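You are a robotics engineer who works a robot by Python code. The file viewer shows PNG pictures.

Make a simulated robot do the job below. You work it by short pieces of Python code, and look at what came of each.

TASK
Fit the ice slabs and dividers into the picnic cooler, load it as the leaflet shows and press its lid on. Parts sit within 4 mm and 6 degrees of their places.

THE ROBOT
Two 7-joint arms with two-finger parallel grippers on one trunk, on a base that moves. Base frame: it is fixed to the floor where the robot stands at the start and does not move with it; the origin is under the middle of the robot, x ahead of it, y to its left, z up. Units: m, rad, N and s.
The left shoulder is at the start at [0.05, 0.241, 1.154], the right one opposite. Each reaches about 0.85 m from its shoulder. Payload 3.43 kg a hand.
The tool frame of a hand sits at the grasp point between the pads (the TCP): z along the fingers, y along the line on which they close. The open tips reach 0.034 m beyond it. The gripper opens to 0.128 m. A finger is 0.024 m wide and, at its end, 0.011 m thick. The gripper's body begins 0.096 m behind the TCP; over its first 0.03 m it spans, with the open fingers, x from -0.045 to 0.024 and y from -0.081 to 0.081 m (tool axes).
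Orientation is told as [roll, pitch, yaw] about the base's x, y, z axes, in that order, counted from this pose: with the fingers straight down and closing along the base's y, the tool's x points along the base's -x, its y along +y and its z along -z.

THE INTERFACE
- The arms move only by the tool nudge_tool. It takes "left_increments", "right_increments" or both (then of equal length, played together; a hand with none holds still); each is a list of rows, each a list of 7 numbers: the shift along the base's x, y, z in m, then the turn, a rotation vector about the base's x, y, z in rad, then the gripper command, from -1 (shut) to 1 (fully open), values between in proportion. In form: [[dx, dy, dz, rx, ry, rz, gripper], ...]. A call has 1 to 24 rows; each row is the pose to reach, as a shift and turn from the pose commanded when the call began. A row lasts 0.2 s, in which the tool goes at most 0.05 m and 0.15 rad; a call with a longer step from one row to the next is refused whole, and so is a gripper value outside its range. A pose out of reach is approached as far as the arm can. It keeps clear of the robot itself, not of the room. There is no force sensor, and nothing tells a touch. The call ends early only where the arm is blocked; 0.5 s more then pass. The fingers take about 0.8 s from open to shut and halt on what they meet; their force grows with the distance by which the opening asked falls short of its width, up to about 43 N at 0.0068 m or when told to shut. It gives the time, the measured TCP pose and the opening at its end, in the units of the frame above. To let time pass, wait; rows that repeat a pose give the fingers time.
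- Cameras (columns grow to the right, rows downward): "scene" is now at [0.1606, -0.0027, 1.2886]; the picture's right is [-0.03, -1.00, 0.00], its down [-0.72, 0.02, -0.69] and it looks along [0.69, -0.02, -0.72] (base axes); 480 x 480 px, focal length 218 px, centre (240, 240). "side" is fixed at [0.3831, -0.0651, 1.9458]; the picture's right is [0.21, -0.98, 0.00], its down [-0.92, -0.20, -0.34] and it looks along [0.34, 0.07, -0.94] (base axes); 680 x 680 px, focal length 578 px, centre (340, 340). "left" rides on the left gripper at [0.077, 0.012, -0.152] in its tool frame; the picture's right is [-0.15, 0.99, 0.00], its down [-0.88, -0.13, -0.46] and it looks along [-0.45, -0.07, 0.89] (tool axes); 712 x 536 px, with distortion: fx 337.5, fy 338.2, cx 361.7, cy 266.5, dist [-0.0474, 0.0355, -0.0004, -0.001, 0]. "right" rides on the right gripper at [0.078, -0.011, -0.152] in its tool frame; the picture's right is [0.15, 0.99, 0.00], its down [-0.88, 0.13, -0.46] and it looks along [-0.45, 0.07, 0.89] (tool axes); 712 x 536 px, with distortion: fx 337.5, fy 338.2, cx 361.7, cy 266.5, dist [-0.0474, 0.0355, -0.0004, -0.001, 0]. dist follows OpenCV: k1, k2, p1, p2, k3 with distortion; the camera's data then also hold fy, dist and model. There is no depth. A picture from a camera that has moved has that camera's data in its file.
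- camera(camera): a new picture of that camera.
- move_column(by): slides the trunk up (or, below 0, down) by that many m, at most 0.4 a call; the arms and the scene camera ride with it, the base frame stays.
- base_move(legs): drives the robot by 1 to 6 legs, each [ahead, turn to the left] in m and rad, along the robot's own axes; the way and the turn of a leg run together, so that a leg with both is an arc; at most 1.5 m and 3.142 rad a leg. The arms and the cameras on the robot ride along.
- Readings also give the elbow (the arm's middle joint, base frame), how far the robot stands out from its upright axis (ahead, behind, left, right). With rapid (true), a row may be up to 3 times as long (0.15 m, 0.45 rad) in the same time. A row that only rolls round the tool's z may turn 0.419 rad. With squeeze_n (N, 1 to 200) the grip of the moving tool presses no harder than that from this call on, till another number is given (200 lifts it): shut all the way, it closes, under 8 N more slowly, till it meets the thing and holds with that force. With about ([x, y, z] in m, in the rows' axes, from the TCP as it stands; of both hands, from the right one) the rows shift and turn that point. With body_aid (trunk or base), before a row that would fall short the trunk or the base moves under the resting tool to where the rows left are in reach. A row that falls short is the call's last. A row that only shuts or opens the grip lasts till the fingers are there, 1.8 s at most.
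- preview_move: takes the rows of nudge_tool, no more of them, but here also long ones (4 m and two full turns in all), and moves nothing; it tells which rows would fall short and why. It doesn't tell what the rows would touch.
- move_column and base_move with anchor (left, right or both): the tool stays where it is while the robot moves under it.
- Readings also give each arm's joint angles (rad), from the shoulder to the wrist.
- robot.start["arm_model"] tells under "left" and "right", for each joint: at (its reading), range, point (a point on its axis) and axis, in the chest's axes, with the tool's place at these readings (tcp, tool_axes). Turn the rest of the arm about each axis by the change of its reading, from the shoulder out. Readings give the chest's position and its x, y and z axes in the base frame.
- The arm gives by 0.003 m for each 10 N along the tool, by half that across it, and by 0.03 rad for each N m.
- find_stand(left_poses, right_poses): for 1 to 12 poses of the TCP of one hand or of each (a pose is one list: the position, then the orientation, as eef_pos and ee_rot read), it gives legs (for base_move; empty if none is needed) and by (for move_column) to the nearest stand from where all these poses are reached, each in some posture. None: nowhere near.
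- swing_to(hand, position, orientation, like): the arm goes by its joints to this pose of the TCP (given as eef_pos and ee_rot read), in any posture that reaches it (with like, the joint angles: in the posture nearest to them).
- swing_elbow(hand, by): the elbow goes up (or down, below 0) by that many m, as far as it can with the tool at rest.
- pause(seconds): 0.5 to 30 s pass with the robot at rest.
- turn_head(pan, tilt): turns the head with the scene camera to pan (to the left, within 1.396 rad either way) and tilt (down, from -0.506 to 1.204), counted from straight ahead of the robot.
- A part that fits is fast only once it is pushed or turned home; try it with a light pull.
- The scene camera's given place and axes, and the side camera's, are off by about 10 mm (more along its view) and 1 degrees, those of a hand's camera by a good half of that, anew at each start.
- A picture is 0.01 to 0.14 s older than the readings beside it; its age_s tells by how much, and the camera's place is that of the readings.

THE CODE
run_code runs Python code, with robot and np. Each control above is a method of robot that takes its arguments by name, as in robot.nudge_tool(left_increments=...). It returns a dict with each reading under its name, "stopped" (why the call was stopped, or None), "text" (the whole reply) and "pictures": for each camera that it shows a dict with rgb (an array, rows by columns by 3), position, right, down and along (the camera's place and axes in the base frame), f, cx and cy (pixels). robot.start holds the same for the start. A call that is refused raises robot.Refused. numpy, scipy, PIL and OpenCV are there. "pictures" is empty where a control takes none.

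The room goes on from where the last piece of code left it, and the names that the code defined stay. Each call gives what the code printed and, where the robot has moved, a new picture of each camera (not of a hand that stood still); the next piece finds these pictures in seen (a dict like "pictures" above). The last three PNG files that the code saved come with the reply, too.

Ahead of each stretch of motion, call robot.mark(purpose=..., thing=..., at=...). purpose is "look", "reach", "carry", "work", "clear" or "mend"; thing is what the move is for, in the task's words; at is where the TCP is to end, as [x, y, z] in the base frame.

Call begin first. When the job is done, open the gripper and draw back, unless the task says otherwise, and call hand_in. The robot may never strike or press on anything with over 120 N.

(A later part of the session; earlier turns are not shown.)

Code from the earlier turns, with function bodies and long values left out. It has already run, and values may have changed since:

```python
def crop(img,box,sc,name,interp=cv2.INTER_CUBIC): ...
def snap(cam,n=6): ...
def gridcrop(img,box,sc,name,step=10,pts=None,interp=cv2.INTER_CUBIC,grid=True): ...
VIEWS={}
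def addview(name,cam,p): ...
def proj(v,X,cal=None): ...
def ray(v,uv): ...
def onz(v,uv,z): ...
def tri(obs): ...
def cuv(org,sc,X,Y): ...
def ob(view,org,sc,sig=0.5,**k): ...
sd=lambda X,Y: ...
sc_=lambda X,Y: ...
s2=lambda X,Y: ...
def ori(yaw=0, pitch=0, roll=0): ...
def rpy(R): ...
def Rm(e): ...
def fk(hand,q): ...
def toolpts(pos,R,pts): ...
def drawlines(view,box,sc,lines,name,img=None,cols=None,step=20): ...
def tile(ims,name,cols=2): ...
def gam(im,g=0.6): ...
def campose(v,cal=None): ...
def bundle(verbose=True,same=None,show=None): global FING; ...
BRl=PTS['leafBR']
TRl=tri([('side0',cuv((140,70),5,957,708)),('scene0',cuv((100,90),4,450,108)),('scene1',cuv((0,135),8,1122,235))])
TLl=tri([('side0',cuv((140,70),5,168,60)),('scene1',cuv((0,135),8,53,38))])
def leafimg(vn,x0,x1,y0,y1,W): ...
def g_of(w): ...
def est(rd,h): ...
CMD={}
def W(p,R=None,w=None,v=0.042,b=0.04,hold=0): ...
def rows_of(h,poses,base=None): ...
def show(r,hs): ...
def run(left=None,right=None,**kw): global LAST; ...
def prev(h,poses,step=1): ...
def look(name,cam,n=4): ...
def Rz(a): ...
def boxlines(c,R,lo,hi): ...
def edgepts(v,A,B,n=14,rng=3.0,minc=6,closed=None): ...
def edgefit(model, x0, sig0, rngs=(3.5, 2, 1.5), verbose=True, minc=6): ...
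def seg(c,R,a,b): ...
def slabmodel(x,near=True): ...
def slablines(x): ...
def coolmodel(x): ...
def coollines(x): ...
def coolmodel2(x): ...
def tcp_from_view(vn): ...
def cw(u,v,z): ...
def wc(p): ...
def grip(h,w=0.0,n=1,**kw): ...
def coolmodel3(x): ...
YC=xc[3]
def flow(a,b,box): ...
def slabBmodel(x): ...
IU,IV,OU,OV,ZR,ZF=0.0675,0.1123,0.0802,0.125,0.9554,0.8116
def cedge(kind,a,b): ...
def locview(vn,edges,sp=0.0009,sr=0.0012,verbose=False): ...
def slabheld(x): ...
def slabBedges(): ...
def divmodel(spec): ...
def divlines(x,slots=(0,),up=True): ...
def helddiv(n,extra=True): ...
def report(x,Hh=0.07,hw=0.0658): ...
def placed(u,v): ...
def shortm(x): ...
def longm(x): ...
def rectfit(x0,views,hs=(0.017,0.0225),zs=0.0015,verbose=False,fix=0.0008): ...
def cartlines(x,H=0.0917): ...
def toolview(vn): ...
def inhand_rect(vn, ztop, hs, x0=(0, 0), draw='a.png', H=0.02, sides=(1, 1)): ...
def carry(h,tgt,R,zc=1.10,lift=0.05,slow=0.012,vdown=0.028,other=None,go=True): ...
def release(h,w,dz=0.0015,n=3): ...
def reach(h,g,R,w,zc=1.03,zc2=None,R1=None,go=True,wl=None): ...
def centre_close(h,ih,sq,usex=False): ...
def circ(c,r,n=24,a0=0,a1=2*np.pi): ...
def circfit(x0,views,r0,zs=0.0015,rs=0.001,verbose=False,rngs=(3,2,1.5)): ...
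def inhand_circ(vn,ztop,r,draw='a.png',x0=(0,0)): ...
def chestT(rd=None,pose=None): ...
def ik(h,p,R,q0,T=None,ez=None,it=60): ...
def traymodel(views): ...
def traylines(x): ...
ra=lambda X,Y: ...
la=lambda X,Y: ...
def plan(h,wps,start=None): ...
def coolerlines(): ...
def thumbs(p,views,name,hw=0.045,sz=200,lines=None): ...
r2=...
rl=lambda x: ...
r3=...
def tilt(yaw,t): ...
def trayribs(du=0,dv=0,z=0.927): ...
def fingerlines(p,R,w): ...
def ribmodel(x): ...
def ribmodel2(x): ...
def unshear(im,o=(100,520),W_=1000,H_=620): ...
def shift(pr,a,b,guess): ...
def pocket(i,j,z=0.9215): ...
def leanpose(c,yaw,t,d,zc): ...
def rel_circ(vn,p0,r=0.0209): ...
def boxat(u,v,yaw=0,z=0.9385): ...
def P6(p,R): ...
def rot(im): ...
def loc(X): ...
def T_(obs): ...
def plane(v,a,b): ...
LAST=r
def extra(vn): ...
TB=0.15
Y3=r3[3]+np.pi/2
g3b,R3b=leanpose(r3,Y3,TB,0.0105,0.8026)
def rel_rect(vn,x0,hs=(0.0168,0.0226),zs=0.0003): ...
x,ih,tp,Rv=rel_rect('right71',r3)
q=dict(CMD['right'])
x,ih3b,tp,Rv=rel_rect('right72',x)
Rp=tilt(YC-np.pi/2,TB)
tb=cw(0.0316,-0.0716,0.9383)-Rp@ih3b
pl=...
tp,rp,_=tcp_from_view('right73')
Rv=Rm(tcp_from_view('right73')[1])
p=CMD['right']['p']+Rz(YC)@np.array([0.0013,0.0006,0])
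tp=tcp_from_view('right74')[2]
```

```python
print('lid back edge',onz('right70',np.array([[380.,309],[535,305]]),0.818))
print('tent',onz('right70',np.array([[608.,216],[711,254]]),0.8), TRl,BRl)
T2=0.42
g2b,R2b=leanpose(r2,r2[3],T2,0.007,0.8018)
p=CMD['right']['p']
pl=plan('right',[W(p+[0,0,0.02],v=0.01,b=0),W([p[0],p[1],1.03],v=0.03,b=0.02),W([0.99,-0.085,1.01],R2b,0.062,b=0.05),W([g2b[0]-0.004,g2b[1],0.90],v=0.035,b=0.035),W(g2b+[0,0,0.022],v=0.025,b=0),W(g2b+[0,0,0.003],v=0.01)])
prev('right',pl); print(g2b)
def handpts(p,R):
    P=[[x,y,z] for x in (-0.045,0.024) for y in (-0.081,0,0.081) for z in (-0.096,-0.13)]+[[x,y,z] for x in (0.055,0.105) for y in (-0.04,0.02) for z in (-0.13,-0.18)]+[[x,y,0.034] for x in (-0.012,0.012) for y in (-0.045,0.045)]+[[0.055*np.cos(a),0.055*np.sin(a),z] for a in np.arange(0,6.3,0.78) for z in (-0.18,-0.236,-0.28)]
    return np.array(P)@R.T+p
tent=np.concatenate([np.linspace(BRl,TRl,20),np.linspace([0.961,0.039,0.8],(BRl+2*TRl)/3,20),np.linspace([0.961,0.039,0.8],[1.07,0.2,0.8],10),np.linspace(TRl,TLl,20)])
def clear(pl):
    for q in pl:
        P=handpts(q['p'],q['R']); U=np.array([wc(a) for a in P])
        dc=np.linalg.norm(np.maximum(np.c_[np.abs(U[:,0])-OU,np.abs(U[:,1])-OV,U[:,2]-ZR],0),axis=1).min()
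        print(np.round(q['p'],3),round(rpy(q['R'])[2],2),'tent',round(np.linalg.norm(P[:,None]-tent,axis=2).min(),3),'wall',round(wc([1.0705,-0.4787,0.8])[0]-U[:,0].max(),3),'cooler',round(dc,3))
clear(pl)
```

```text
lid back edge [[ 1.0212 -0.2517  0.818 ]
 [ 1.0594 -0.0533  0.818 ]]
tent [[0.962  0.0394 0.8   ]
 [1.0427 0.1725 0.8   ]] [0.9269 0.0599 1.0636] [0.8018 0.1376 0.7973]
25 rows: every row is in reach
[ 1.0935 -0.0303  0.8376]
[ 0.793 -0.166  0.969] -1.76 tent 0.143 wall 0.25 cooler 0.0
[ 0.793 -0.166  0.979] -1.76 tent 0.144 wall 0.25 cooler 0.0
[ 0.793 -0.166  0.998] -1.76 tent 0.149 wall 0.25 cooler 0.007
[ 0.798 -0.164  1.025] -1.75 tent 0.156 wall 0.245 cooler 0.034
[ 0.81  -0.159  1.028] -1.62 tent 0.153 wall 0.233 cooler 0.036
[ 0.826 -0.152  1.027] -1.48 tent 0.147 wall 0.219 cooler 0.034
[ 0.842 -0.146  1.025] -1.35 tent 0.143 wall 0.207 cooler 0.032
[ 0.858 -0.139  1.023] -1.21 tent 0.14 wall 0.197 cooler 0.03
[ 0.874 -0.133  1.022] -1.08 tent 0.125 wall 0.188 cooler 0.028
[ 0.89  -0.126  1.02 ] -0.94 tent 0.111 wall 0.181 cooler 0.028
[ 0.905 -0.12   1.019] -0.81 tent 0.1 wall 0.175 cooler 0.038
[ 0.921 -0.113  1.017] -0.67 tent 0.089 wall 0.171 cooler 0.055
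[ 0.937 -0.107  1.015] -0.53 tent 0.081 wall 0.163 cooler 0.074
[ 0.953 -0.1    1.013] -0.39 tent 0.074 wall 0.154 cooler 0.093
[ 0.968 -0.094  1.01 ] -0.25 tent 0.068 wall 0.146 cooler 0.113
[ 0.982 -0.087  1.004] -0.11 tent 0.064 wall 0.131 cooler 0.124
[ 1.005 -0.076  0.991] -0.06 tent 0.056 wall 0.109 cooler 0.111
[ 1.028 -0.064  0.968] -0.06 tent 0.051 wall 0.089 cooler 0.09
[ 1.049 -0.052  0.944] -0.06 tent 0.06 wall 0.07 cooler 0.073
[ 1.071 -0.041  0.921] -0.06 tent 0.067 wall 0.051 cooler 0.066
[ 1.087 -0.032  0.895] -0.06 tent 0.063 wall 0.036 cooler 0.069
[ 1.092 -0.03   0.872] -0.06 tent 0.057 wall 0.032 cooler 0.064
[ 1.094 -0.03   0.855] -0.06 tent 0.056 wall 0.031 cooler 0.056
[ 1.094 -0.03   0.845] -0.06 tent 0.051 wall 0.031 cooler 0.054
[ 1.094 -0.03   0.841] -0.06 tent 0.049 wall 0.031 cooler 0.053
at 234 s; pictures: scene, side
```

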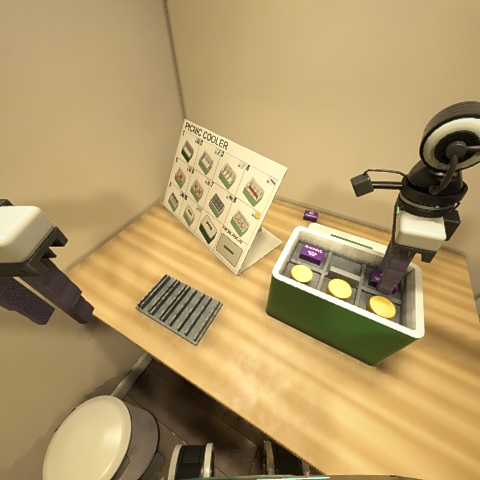

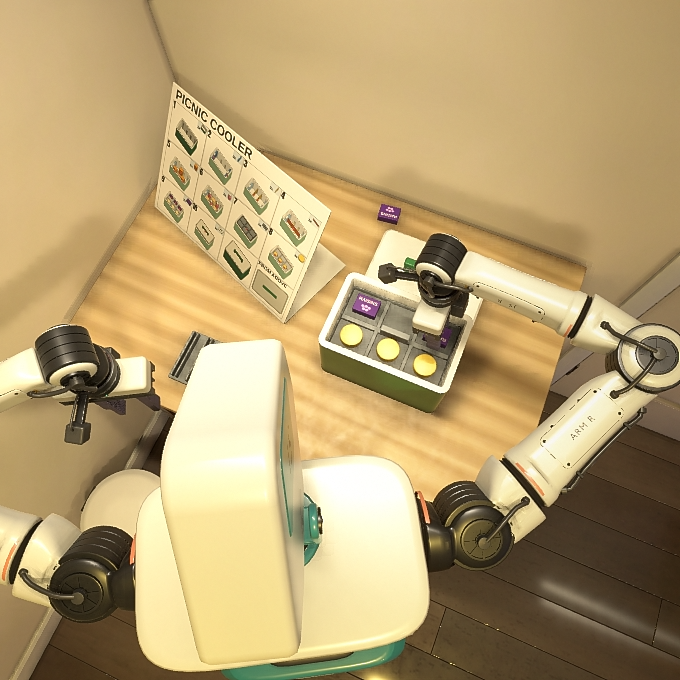

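```python
pl2=pl[:4]+pl[4:22]+[dict(pl[-1],p=g2b+[0,0,0.013]),pl[-1]]
print(len(pl2))
robot.mark(purpose='reach',thing='raisin box',at=[float(a) for a in g2b])
run(right=pl2)
look('right75','right');look('side75','side');look('scene75','scene')
x,ih,tp,Rv=rel_rect('right75',r2); want=R2b.T@(r2[:3]-g2b); print(np.round(x,4),np.round(ih*1000,1),tp,'corner',tp+Rv@[0.0116,0,0.034],'want',want)
drawlines('right75',(260,160,480,340),5,rl([*x,0.0168,0.0226])+fingerlines(tp,Rv,0.062),'a.png')
locview('scene75',[('oF',-0.1,0.1),('iF',-0.1,0.1),('oL',-0.06,0.06),('oR',-0.06,0.06),('bF',-0.1,0.1)],sp=0.002,sr=0.002)
drawlines('scene75',(265,215,435,345),7,trayribs(-0.0008,0.0003,0.9265)+boxat(0.0325,-0.0718)+boxat(0.0325,0.0718)+[circ(cw(-0.0325,j*0.0718,0.9385),0.0209) for j in (1,0,-1)],'b.png')
```

```text
24
["right joints allow a turn about the tool's z of: [5.236, -0.698]"]
right t 239.3 pos [1.0914, -0.0317, 0.8407] err mm [-2.1 -1.4  0.1] rot err [0.    0.    0.004] w 0.0621 q [1.499, 0.284, -1.883, 0.665, -1.682, 1.025, -2.25] elbow [0.7617, -0.1988, 1.1276] chest z 1.1555
[ 1.106  -0.0305  0.8167 -0.0629] [-3.3  1.7 28.2] [ 1.0914 -0.0313  0.841 ] corner [ 1.0947 -0.0315  0.8053] want [-0.0008  0.      0.0235]
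scene75 d [-0.1 -0.6 -0.6 -0.1  0.3 -0. ]
at 239 s; pictures: scene, right, side, a.png, b.png
```

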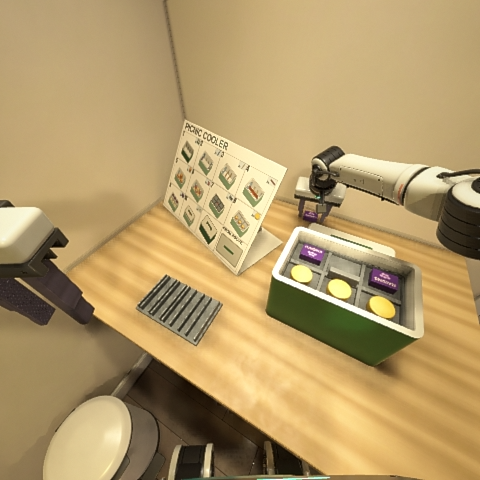

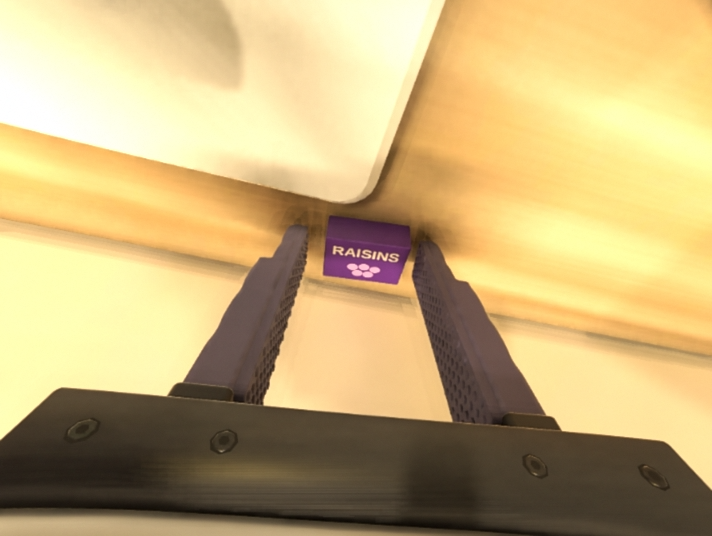

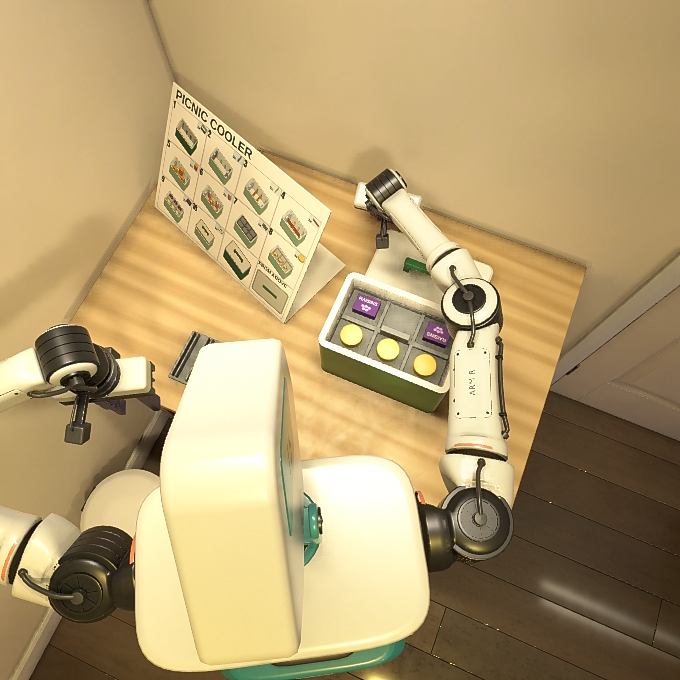

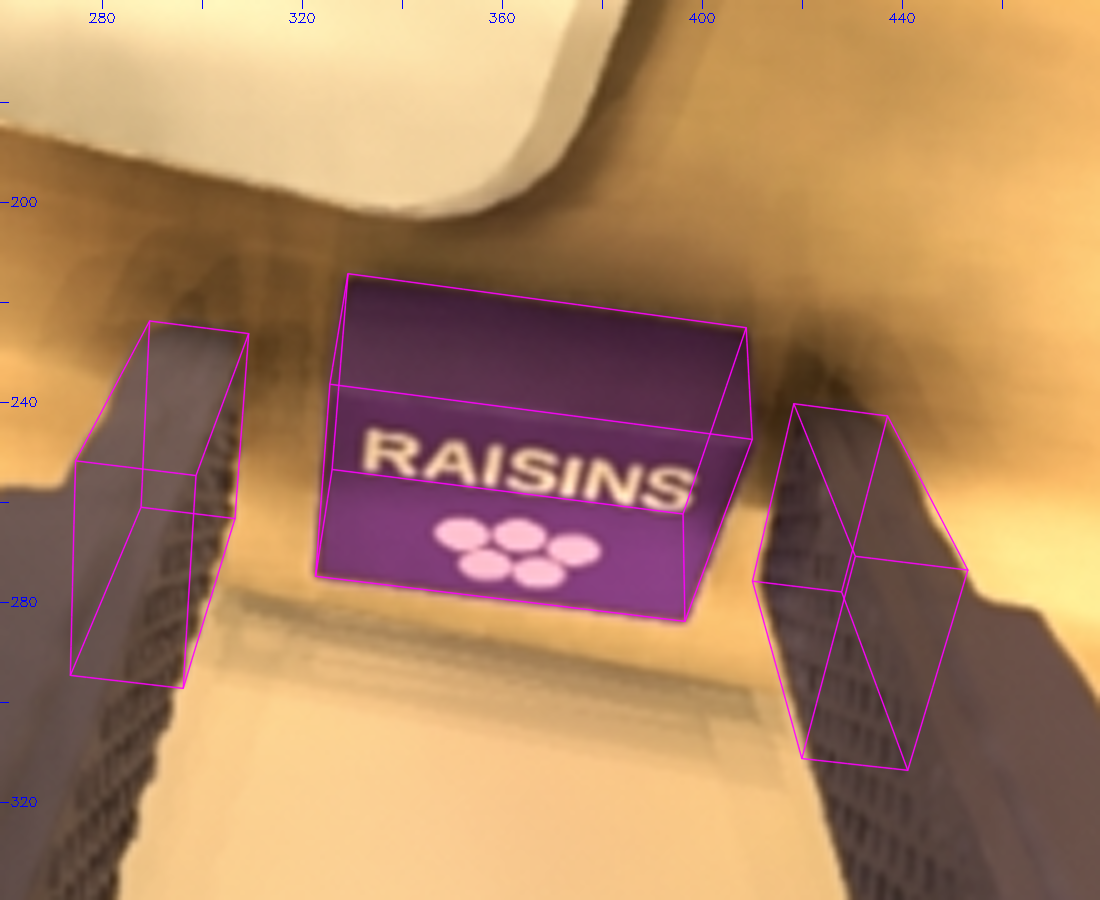

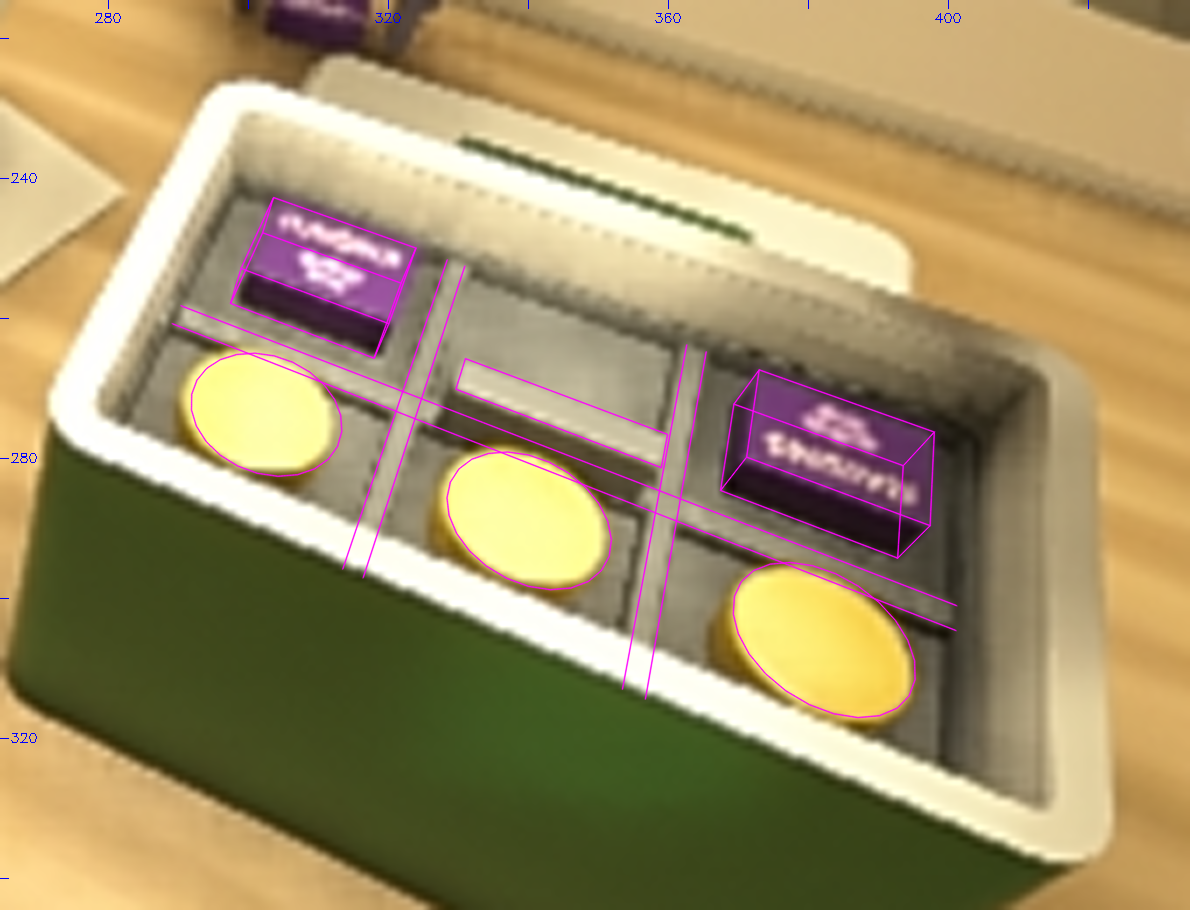

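```python
q=dict(CMD['right']); q['p']=q['p']+Rz(r2[3])@np.array([0.0032,0.0015,-0.0032])
run(right=[q,dict(q,w=0.0)],squeeze_n=22)
look('right76','right')
x,ih2b,tp,Rv=rel_rect('right76',x); print(np.round(x,4),np.round(ih2b*1000,1),'corner',tp+Rv@[0.0116,0,0.034])
assert 0.043<LAST['right_width']<0.047
ih2b[1]=0
Rp=tilt(YC,T2); tb=cw(0.0320,0.0002,0.9383)-Rp@ih2b
robot.mark(purpose='carry',thing='raisin box',at=[float(a) for a in tb])
p=CMD['right']['p']
run(right=plan('right',[W(p+[0,0,0.012],v=0.007,b=0),W(p+[-0.004,-0.002,0.04],v=0.018)]))
look('right77','right')
tile([gridcrop(gam(VIEWS[k]['rgb'],0.7),(280,190,440,320),4,None) for k in ('right76','right77')],'a.png')
pl=plan('right',[W([1.0,-0.085,1.0],v=0.034,b=0.05),W([0.93,-0.10,1.04],v=0.036,b=0.03),W([tb[0],tb[1],1.04],Rp,v=0.036,b=0.025),W(tb+[0,0,0.02],v=0.022,b=0),W(tb+[0,0,0.009],v=0.008)])
prev('right',pl); clear(pl)
```

```text
["right joints allow a turn about the tool's z of: [5.236, -0.698]"]
right t 240.6 pos [1.0948, -0.0286, 0.8383] err mm [-2.   0.4  0.9] rot err [-0.    -0.001  0.006] w 0.0448 q [1.485, 0.258, -1.874, 0.613, -1.674, 1.021, -2.281] elbow [0.7605, -0.1887, 1.1226] chest z 1.1555
[ 1.1049 -0.0305  0.8167 -0.0644] [-1.7 -0.  22.7] corner [ 1.0974 -0.0301  0.801 ]
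["right joints allow a turn about the tool's z of: [5.236, -0.698]"]
right t 242.1 pos [1.0913, -0.0315, 0.8792] err mm [-1.5 -0.5  1.8] rot err [-0.    -0.001  0.006] w 0.0448 q [1.569, 0.314, -1.871, 0.724, -1.676, 1.089, -2.246] elbow [0.7632, -0.2083, 1.1536] chest z 1.1555
16 rows: every row is in reach
[ 1.082 -0.037  0.891] -0.06 tent 0.063 wall 0.04 cooler 0.064
[ 1.064 -0.048  0.916] -0.06 tent 0.069 wall 0.057 cooler 0.059
[ 1.045 -0.059  0.941] -0.06 tent 0.06 wall 0.073 cooler 0.068
[ 1.026 -0.07   0.966] -0.06 tent 0.054 wall 0.09 cooler 0.087
[ 1.005 -0.08   0.989] -0.06 tent 0.06 wall 0.108 cooler 0.11
[ 0.98  -0.089  1.011] -0.06 tent 0.069 wall 0.132 cooler 0.121
[ 0.95  -0.096  1.028] -0.06 tent 0.089 wall 0.159 cooler 0.099
[ 0.917 -0.099  1.039] -0.07 tent 0.112 wall 0.192 cooler 0.076
[ 0.882 -0.099  1.04 ] -0.11 tent 0.119 wall 0.228 cooler 0.056
[ 0.847 -0.098  1.04 ] -0.14 tent 0.132 wall 0.263 cooler 0.049
[ 0.812 -0.098  1.039] -0.17 tent 0.145 wall 0.299 cooler 0.048
[ 0.794 -0.097  1.022] -0.19 tent 0.153 wall 0.317 cooler 0.031
[ 0.794 -0.097  1.001] -0.19 tent 0.146 wall 0.318 cooler 0.009
[ 0.794 -0.097  0.979] -0.19 tent 0.141 wall 0.318 cooler 0.0
[ 0.794 -0.097  0.971] -0.19 tent 0.14 wall 0.318 cooler 0.0
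[ 0.794 -0.097  0.967] -0.19 tent 0.139 wall 0.318 cooler 0.0
at 242 s; pictures: scene, right, side, a.png
```

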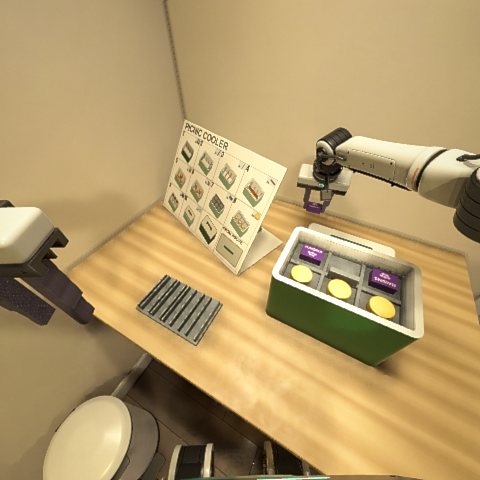

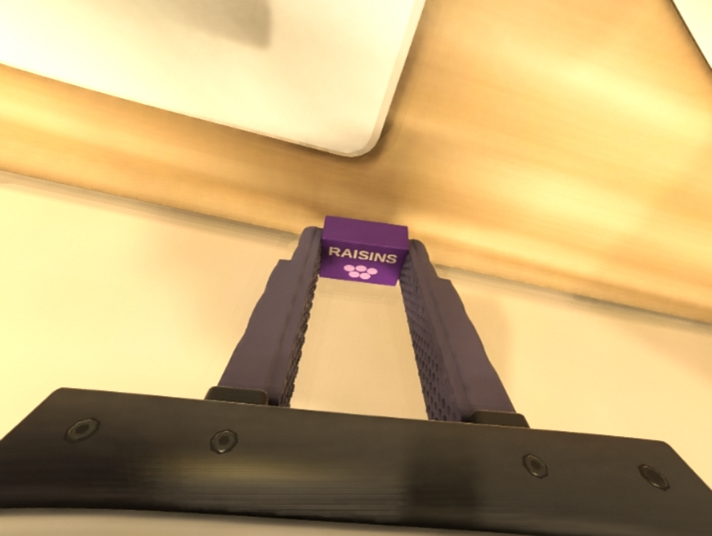

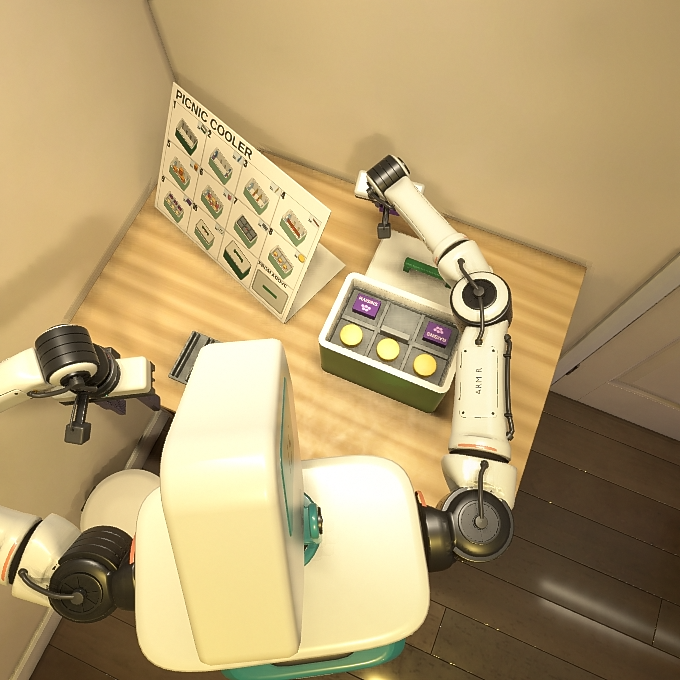

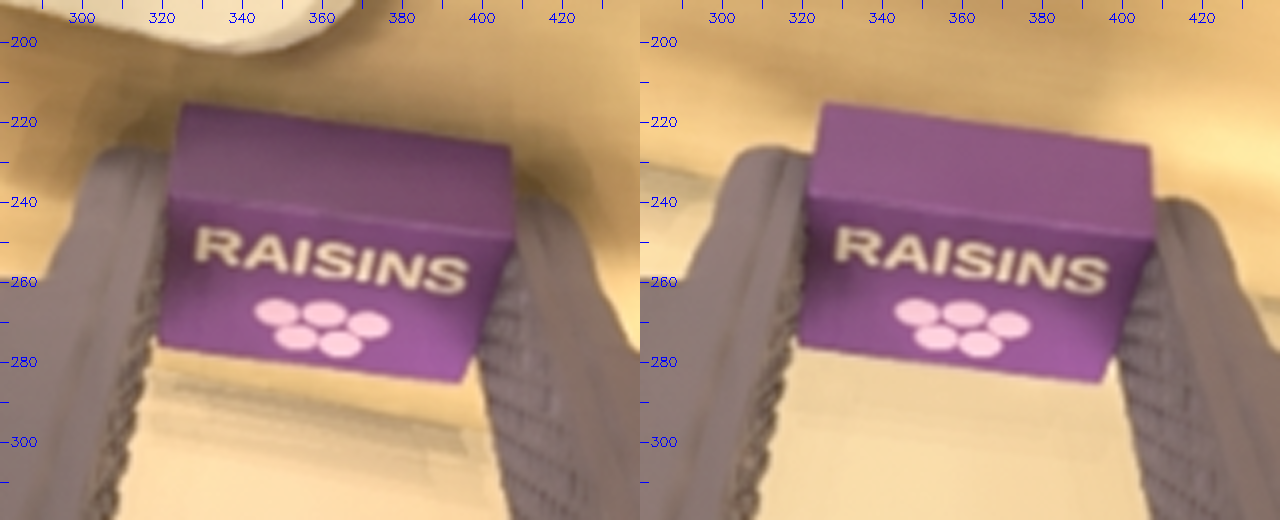

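```python
run(right=pl)
look('right78','right');look('scene78','scene')
locview('right78',[('oF',-0.1,0.1),('iF',-0.1,0.1),('oR',-0.05,0.04),('oL',-0.05,0.04)],sp=0.0015,verbose=True)
tp=tcp_from_view('right78')[2]; Rv=Rm(tcp_from_view('right78')[1]); print(wc(tp),'box',wc(tp+Rv@ih2b),'corner',wc(tp+Rv@[0.0116,0,0.034]),rpy(Rv)[2]-YC)
drawlines('right78',(100,60,640,380),2.6,trayribs(-0.0008,0.0003,0.9265)+coolerlines()+boxat(0.0325,-0.0718)+boxat(0.0325,0.0718)+boxlines(tp+Rv@ih2b,Rz(YC),[-0.0168,-0.0226,-0.017],[0.0168,0.0226,0]),'a.png')
```

```text
["right joints allow a turn about the tool's z of: [4.189, -1.745]"]
right t 245.8 pos [0.7922, -0.0983, 0.9685] err mm [-1.7 -0.8  1.2] rot err [-0.001  0.    -0.   ] w 0.0448 q [2.014, 0.845, -1.944, 2.283, -1.768, 1.504, -1.203] elbow [0.7158, -0.3729, 1.2454] chest z 1.1551
x [-0.0003  0.0008 -0.0012  0.0001  0.0001  0.0001] 
sd [0.1 0.2 0.1 1.2 1.2 1. ] 
res [('right78', 11, -1.1), ('right78', 14, 0.3), ('right78', 14, -0.2), ('right78', 13, 0.0)]
right78 d [-0.3  0.8 -1.2  0.1  0.1  0.1]
[ 0.0178 -0.0004  0.9677] box [ 0.0287 -0.0005  0.9477] corner [ 0.0211 -0.0005  0.9319] 0.002647530715266161
at 246 s; pictures: scene, right, side, a.png
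```

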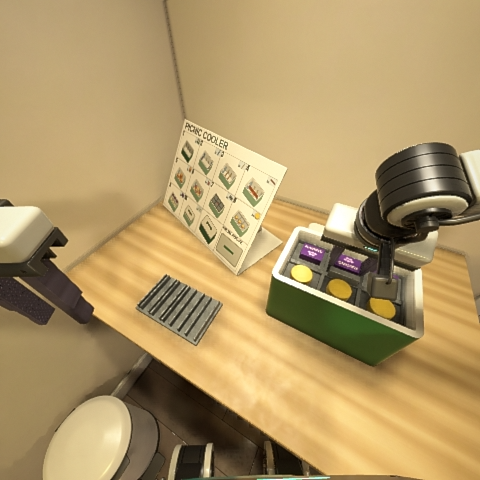

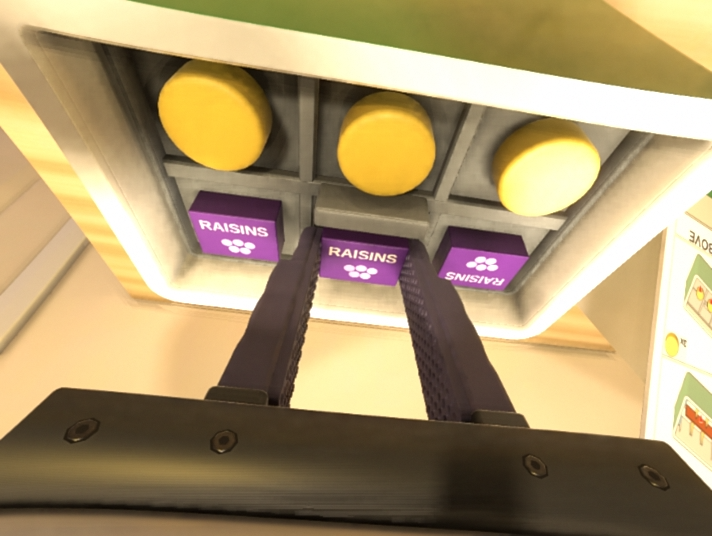

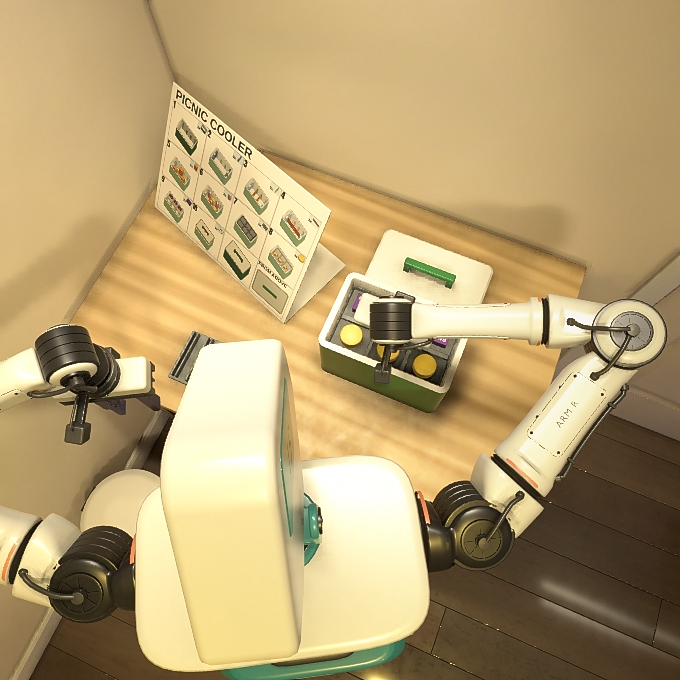

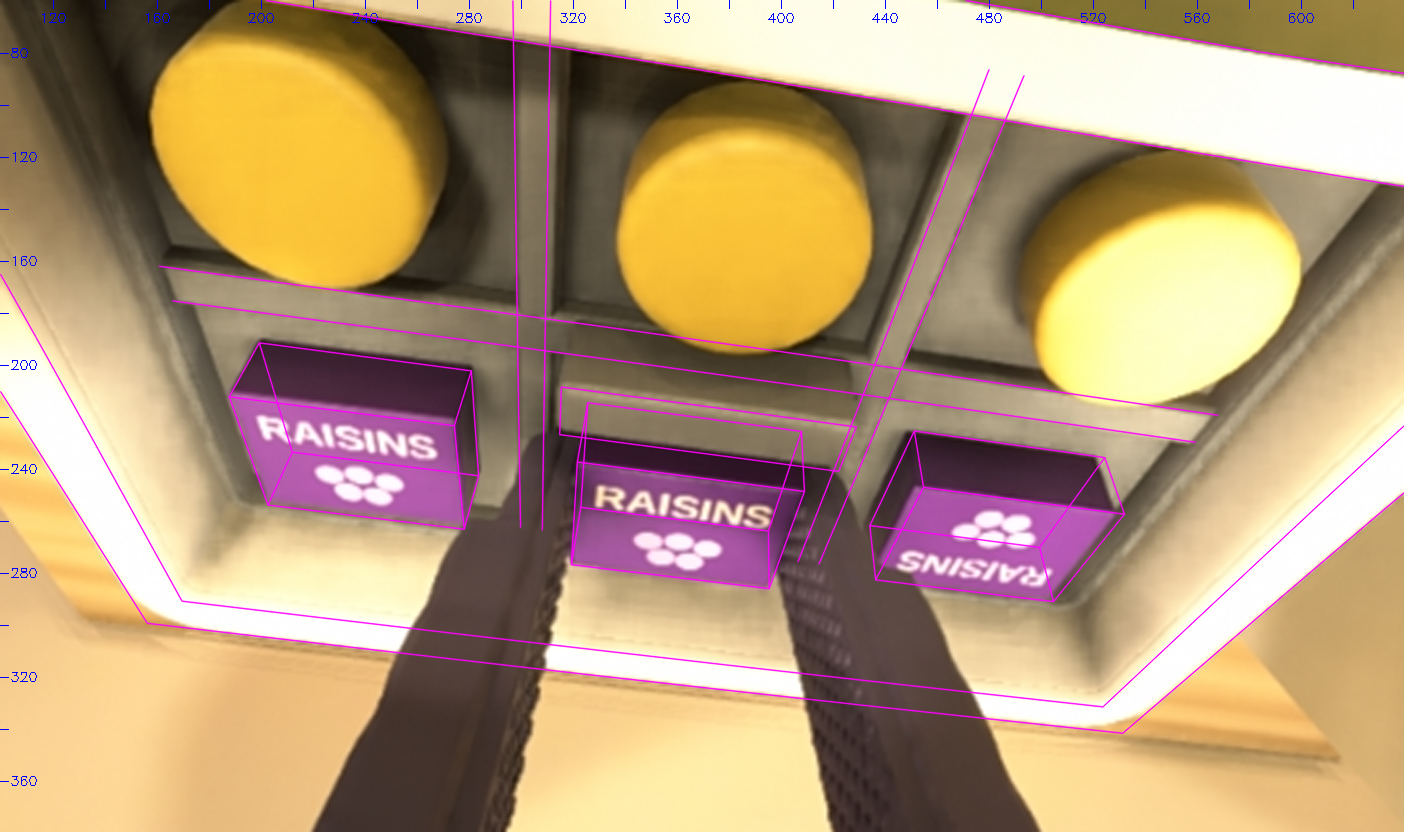

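```python
p=CMD['right']['p']+Rz(YC)@np.array([0.0033,0.0006,0])
run(right=[dict(CMD['right'],p=p+[0,0,dz]) for dz in (-0.002,-0.0056)])
look('right79','right')
locview('right79',[('oF',-0.1,0.1),('iF',-0.1,0.1),('oR',-0.05,0.04),('oL',-0.05,0.04)],sp=0.0015)
tp=tcp_from_view('right79')[2]; Rv=Rm(tcp_from_view('right79')[1]); b=wc(tp+Rv@ih2b); print(wc(tp),'box',b,'corner',wc(tp+Rv@[0.0116,0,0.034]))
if abs(b[0]-0.032)<0.0016 and abs(b[1])<0.0016 and b[2]<0.9445:
    robot.mark(purpose='clear',thing='raisin box',at=[float(a) for a in pocket(1,0,1.035)])
    release('right',0.0495,dz=0,n=3)
    look('right80','right')
    locview('right80',[('oF',-0.1,0.1),('iF',-0.1,0.1),('oR',-0.05,0.04),('oL',-0.05,0.04)],sp=0.0015)
    drawlines('right80',(100,60,640,380),2.6,trayribs(-0.0008,0.0003,0.9265)+boxat(0.0325,-0.0718)+boxat(0.0325,0.0718)+boxat(0.0325,0),'a.png')
```

```text
["right joints allow a turn about the tool's z of: [4.189, -1.745]"]
right t 246.4 pos [0.7962, -0.0979, 0.9635] err mm [-1.1 -0.4  1.8] rot err [-0.001 -0.004 -0.001] w 0.0448 q [2.0, 0.845, -1.951, 2.271, -1.789, 1.496, -1.206] elbow [0.7151, -0.3712, 1.2426] chest z 1.1552
right79 d [-0.3  0.5 -0.7  0.   0.1  0.2]
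[0.0224 0.0005 0.9627] box [0.0333 0.0005 0.9428] corner [0.0258 0.0005 0.927 ]
["right joints allow a turn about the tool's z of: [4.189, -1.745]"]
right t 247.5 pos [0.7957, -0.0978, 0.9635] err mm [-1.6 -0.3  1.8] rot err [-0.001 -0.005 -0.001] w 0.049 q [2.0, 0.845, -1.953, 2.272, -1.791, 1.496, -1.204] elbow [0.7151, -0.3712, 1.2426] chest z 1.1551
right80 d [-0.7  0.2 -1.1 -0.1  0.1  0.4]
at 248 s; pictures: scene, right, side, a.png
```

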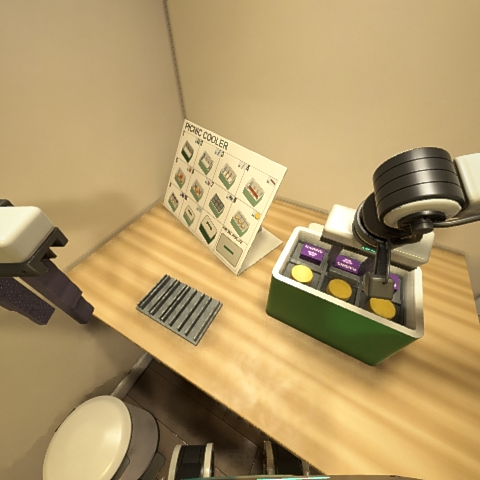

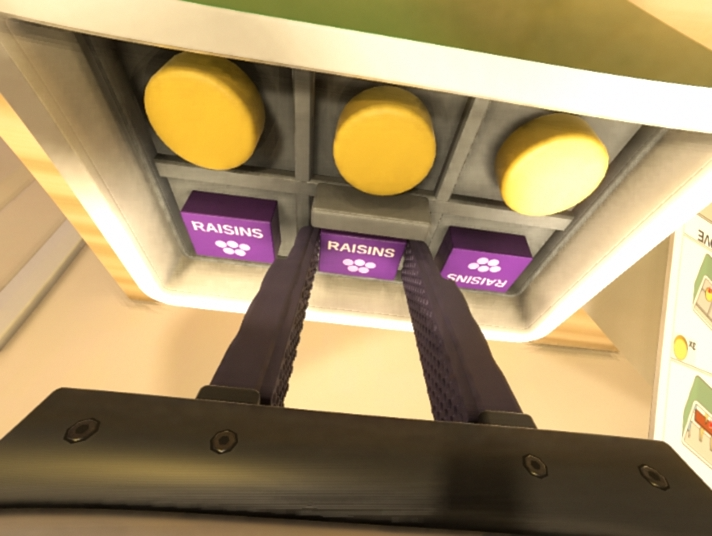

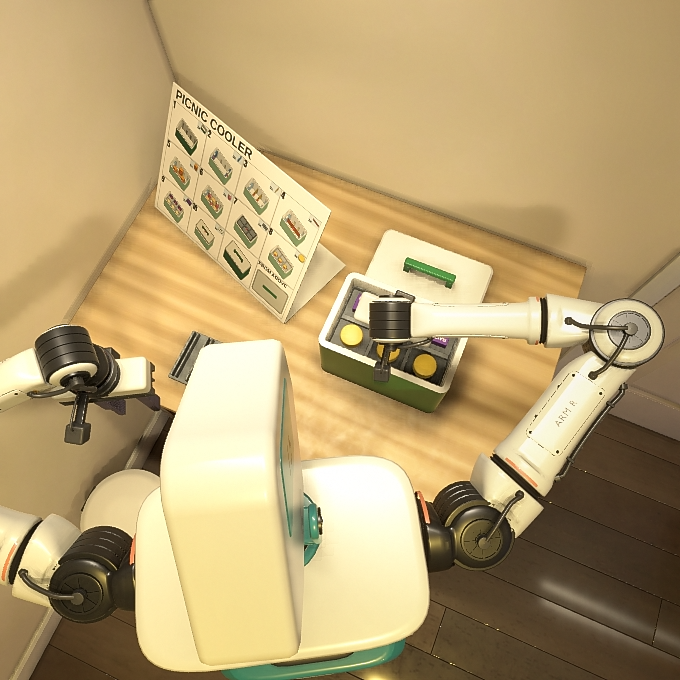

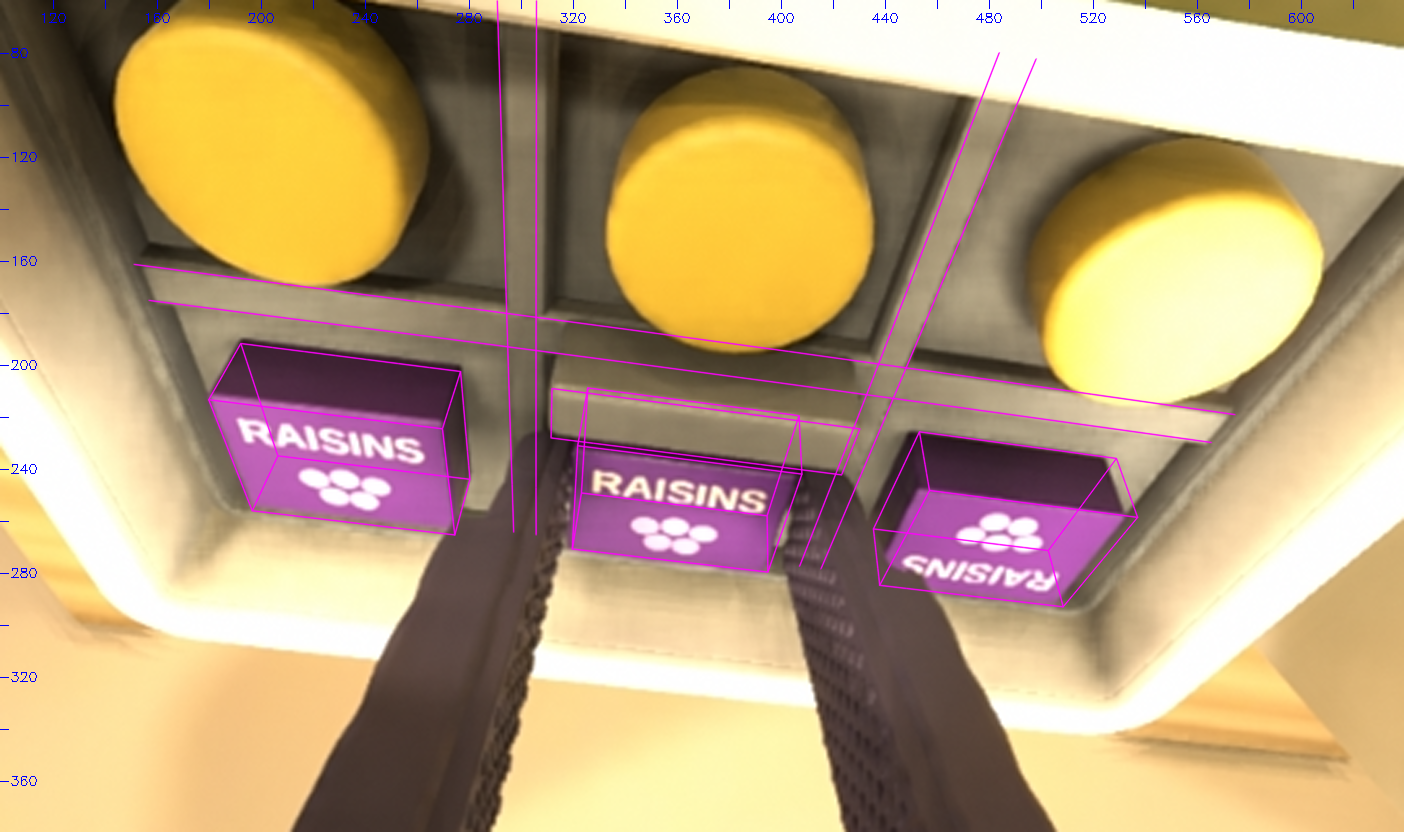

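```python
A=tri([('right42',np.array([590.,183])),('side64',np.array([409.,257]))]); print(A)
tile([gridcrop(gam(VIEWS['right58']['rgb'],1.0),(540,90,712,320),3.2,None),gridcrop(VIEWS['right60']['rgb'],(520,50,712,290),3.2,None)],'a.png')
tile([gridcrop(VIEWS['right73']['rgb'],(520,30,690,240),4,None),gridcrop(VIEWS['right55']['rgb'],(570,130,712,260),4,None)],'b.png')
tile([gridcrop(VIEWS['right71']['rgb'],(440,0,712,260),2.6,None),gridcrop(VIEWS['right48']['rgb'],(470,70,712,400),2.6,None)],'c.png')
```

```text
[ 0.9865 -0.0939  0.8437]
at 248 s; pictures: a.png, b.png, c.png
```

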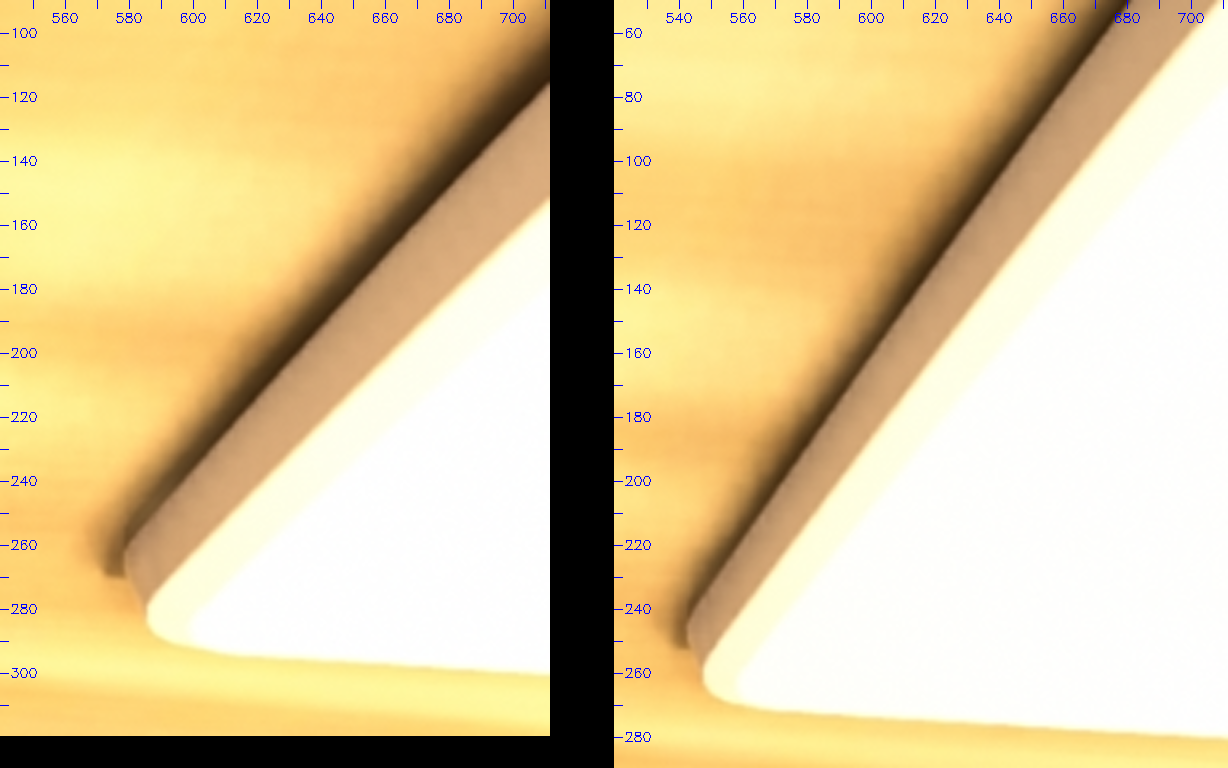

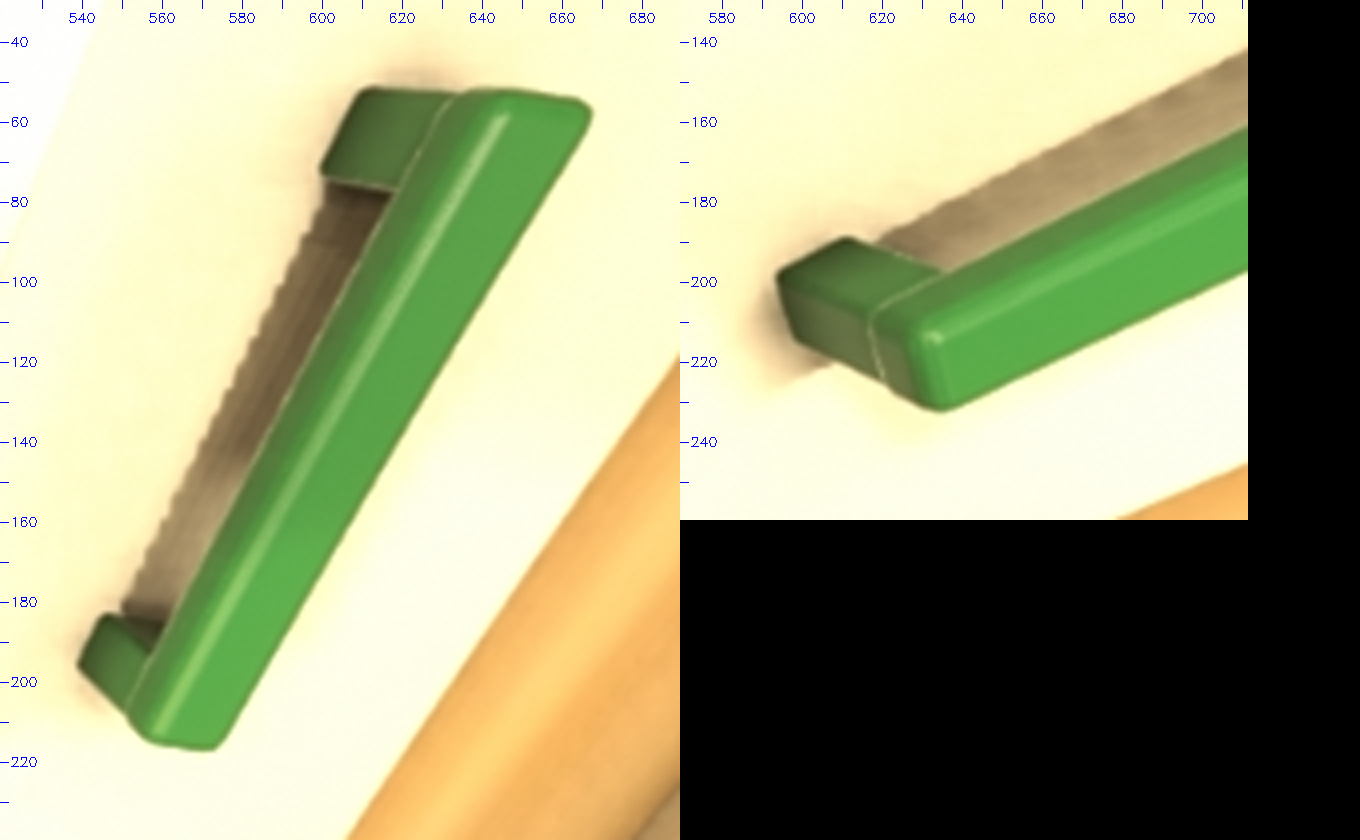

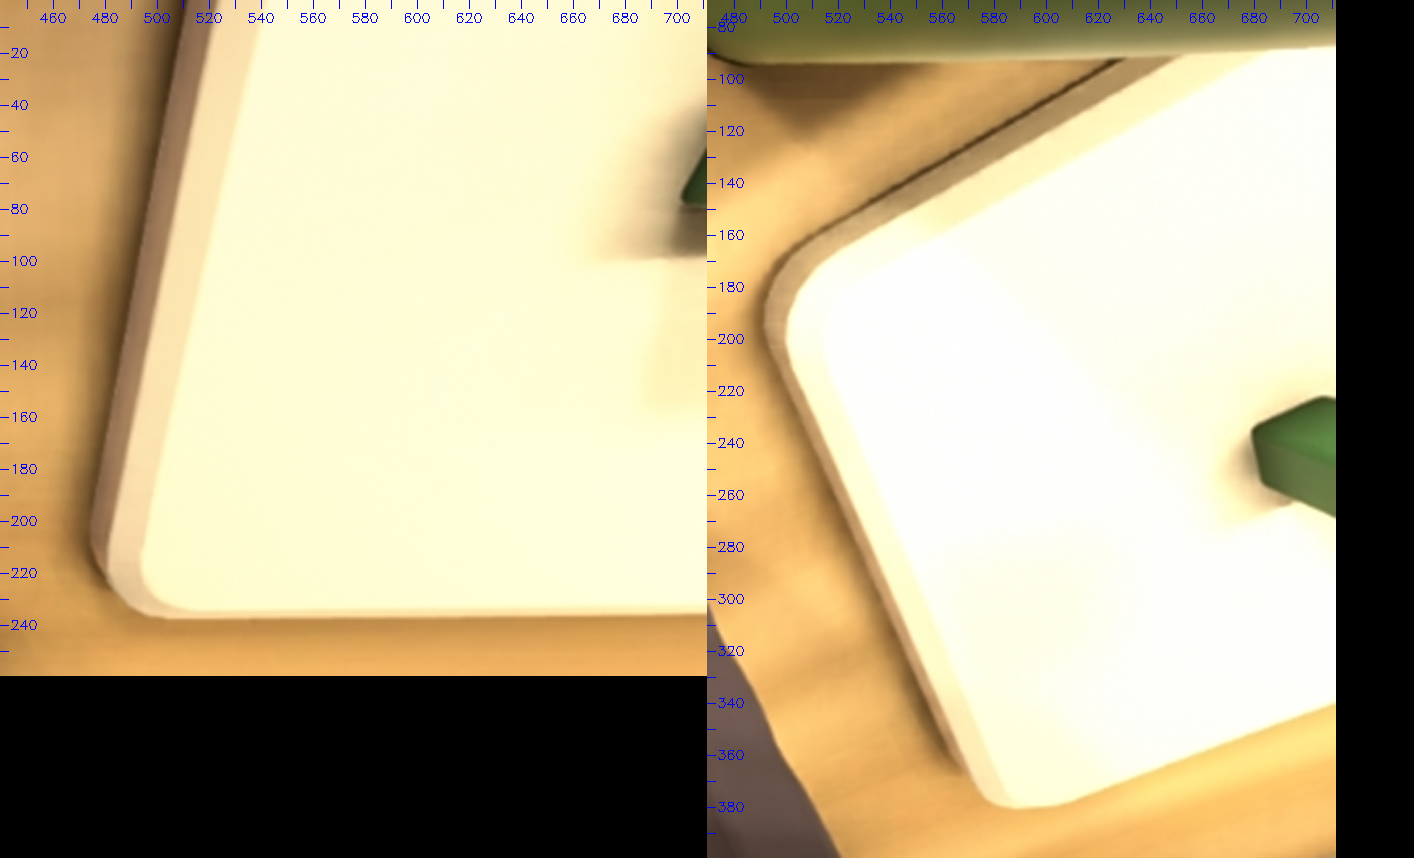

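```python
def lidE(x):
    cx,cy,yw,a,b,z0,z1=x; c=np.array([cx,cy,0]); R=Rz(yw); S=lambda A,B: seg(c,R,A,B); E=[]
    for vn,(u0,u1) in (('right58',(0.0,0.06)),('right60',(-0.03,0.06)),('right71',(-0.02,0.06)),('right48',(-0.06,0.05)),('right55',(-0.06,0.05))):
        E+=[(vn,)+S([u0,-b,z0],[u1,-b,z0]),(vn,)+S([u0,-b,z1],[u1,-b,z1])]
    for vn in ('right48','right55'): E+=[(vn,)+S([-a,-0.10,z0],[-a,-0.06,z0]),(vn,)+S([-a,-0.10,z1],[-a,-0.06,z1])]
    for vn in ('right75','right77'): E+=[(vn,)+S([0.01,b,z1],[0.06,b,z1]),(vn,)+S([a,0.03,z1],[a,0.10,z1])]
    E+=[('right71',)+S([a,-0.10,z1],[a,0.0,z1]),('right70',)+S([a,0.0,z1],[a,0.10,z1]),('right70',)+S([-0.05,b,z1],[0.06,b,z1]),('right70',)+S([-0.05,-b,z1],[0.06,-b,z1])]
    for vn in ('right42',): E+=[(vn,)+S([a,-0.10,z1],[a,0.10,z1]),(vn,)+S([-0.03,b,z1],[0.06,b,z1]),(vn,)+S([-0.03,-b,z1],[0.06,-b,z1])]
    for vn in ('side64','side70'): E+=[(vn,)+S([a,-0.10,z1],[a,0.10,z1]),(vn,)+S([-0.02,b,z1],[0.06,b,z1])]
    return E
xl=edgefit(lidE,[0.9625,-0.139,-0.187,0.080,0.125,0.804,0.813],[.003,.003,.02,.001,.001,.004,.004],rngs=(7,4,2.5,1.5),minc=4)
def lidlines(x,zt=None): return boxlines(np.array([x[0],x[1],0]),Rz(x[2]),[-x[3],-x[4],x[5]],[x[3],x[4],x[6]])
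def barlines(x,hw=0.008,hl=0.0535,z0=0.835,z1=0.847,zt=0.817): 
    c=np.array([x[0],x[1],0]); R=Rz(x[2])
    return boxlines(c,R,[-hw,-hl,z0],[hw,hl,z1])+boxlines(c,R,[-hw,-hl,zt],[hw,-hl+0.012,z0])+boxlines(c,R,[-hw,hl-0.012,zt],[hw,hl,z0])
tile([drawlines('right60',(520,50,712,290),3.2,lidlines(xl),None),drawlines('right48',(470,70,712,400),2.6,lidlines(xl)+barlines(xl),None)],'a.png')
tile([drawlines('right73',(520,30,690,240),4,barlines(xl),None),drawlines('right55',(570,130,712,260),4,barlines(xl),None)],'b.png')
tile([drawlines('side64',(355,220,505,330),4.6,barlines(xl)+lidlines(xl),None),drawlines('right70',(340,170,600,320),2.7,barlines(xl)+lidlines(xl),None)],'c.png')
```

```text
x [ 0.962  -0.1405 -0.1907  0.0807  0.1262  0.8049  0.8168] 
sd [0.2 0.1 1.8 0.1 0.1 0.3 0.3] 
res [('right58', 14, 0.4), ('right58', 14, 0.6), ('right60', 14, -0.5), ('right60', 14, -0.4), ('right71', 0, None), ('right71', 0, None), ('right48', 14, -0.2), ('right48', 14, -0.2), ('right55', 12, 1.2), ('right55', 14, -1.2), ('right48', 14, 0.1), ('right48', 14, -0.1), ('right55', 0, None), ('right55', 0, None), ('right75', 14, 0.2), ('right75', 0, None), ('right77', 0, None), ('right77', 13, -0.2), ('right71', 13, -0.2), ('right70', 11, 0.2), ('right70', 14, -0.1), ('right70', 14, 0.3), ('right42', 14, 0.5), ('right42', 14, -0.2), ('right42', 14, 0.3), ('side64', 14, 0.6), ('side64', 14, -0.5), ('side70', 14, 0.5), ('side70', 14, -0.5)]
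at 248 s; pictures: a.png, b.png, c.png
```

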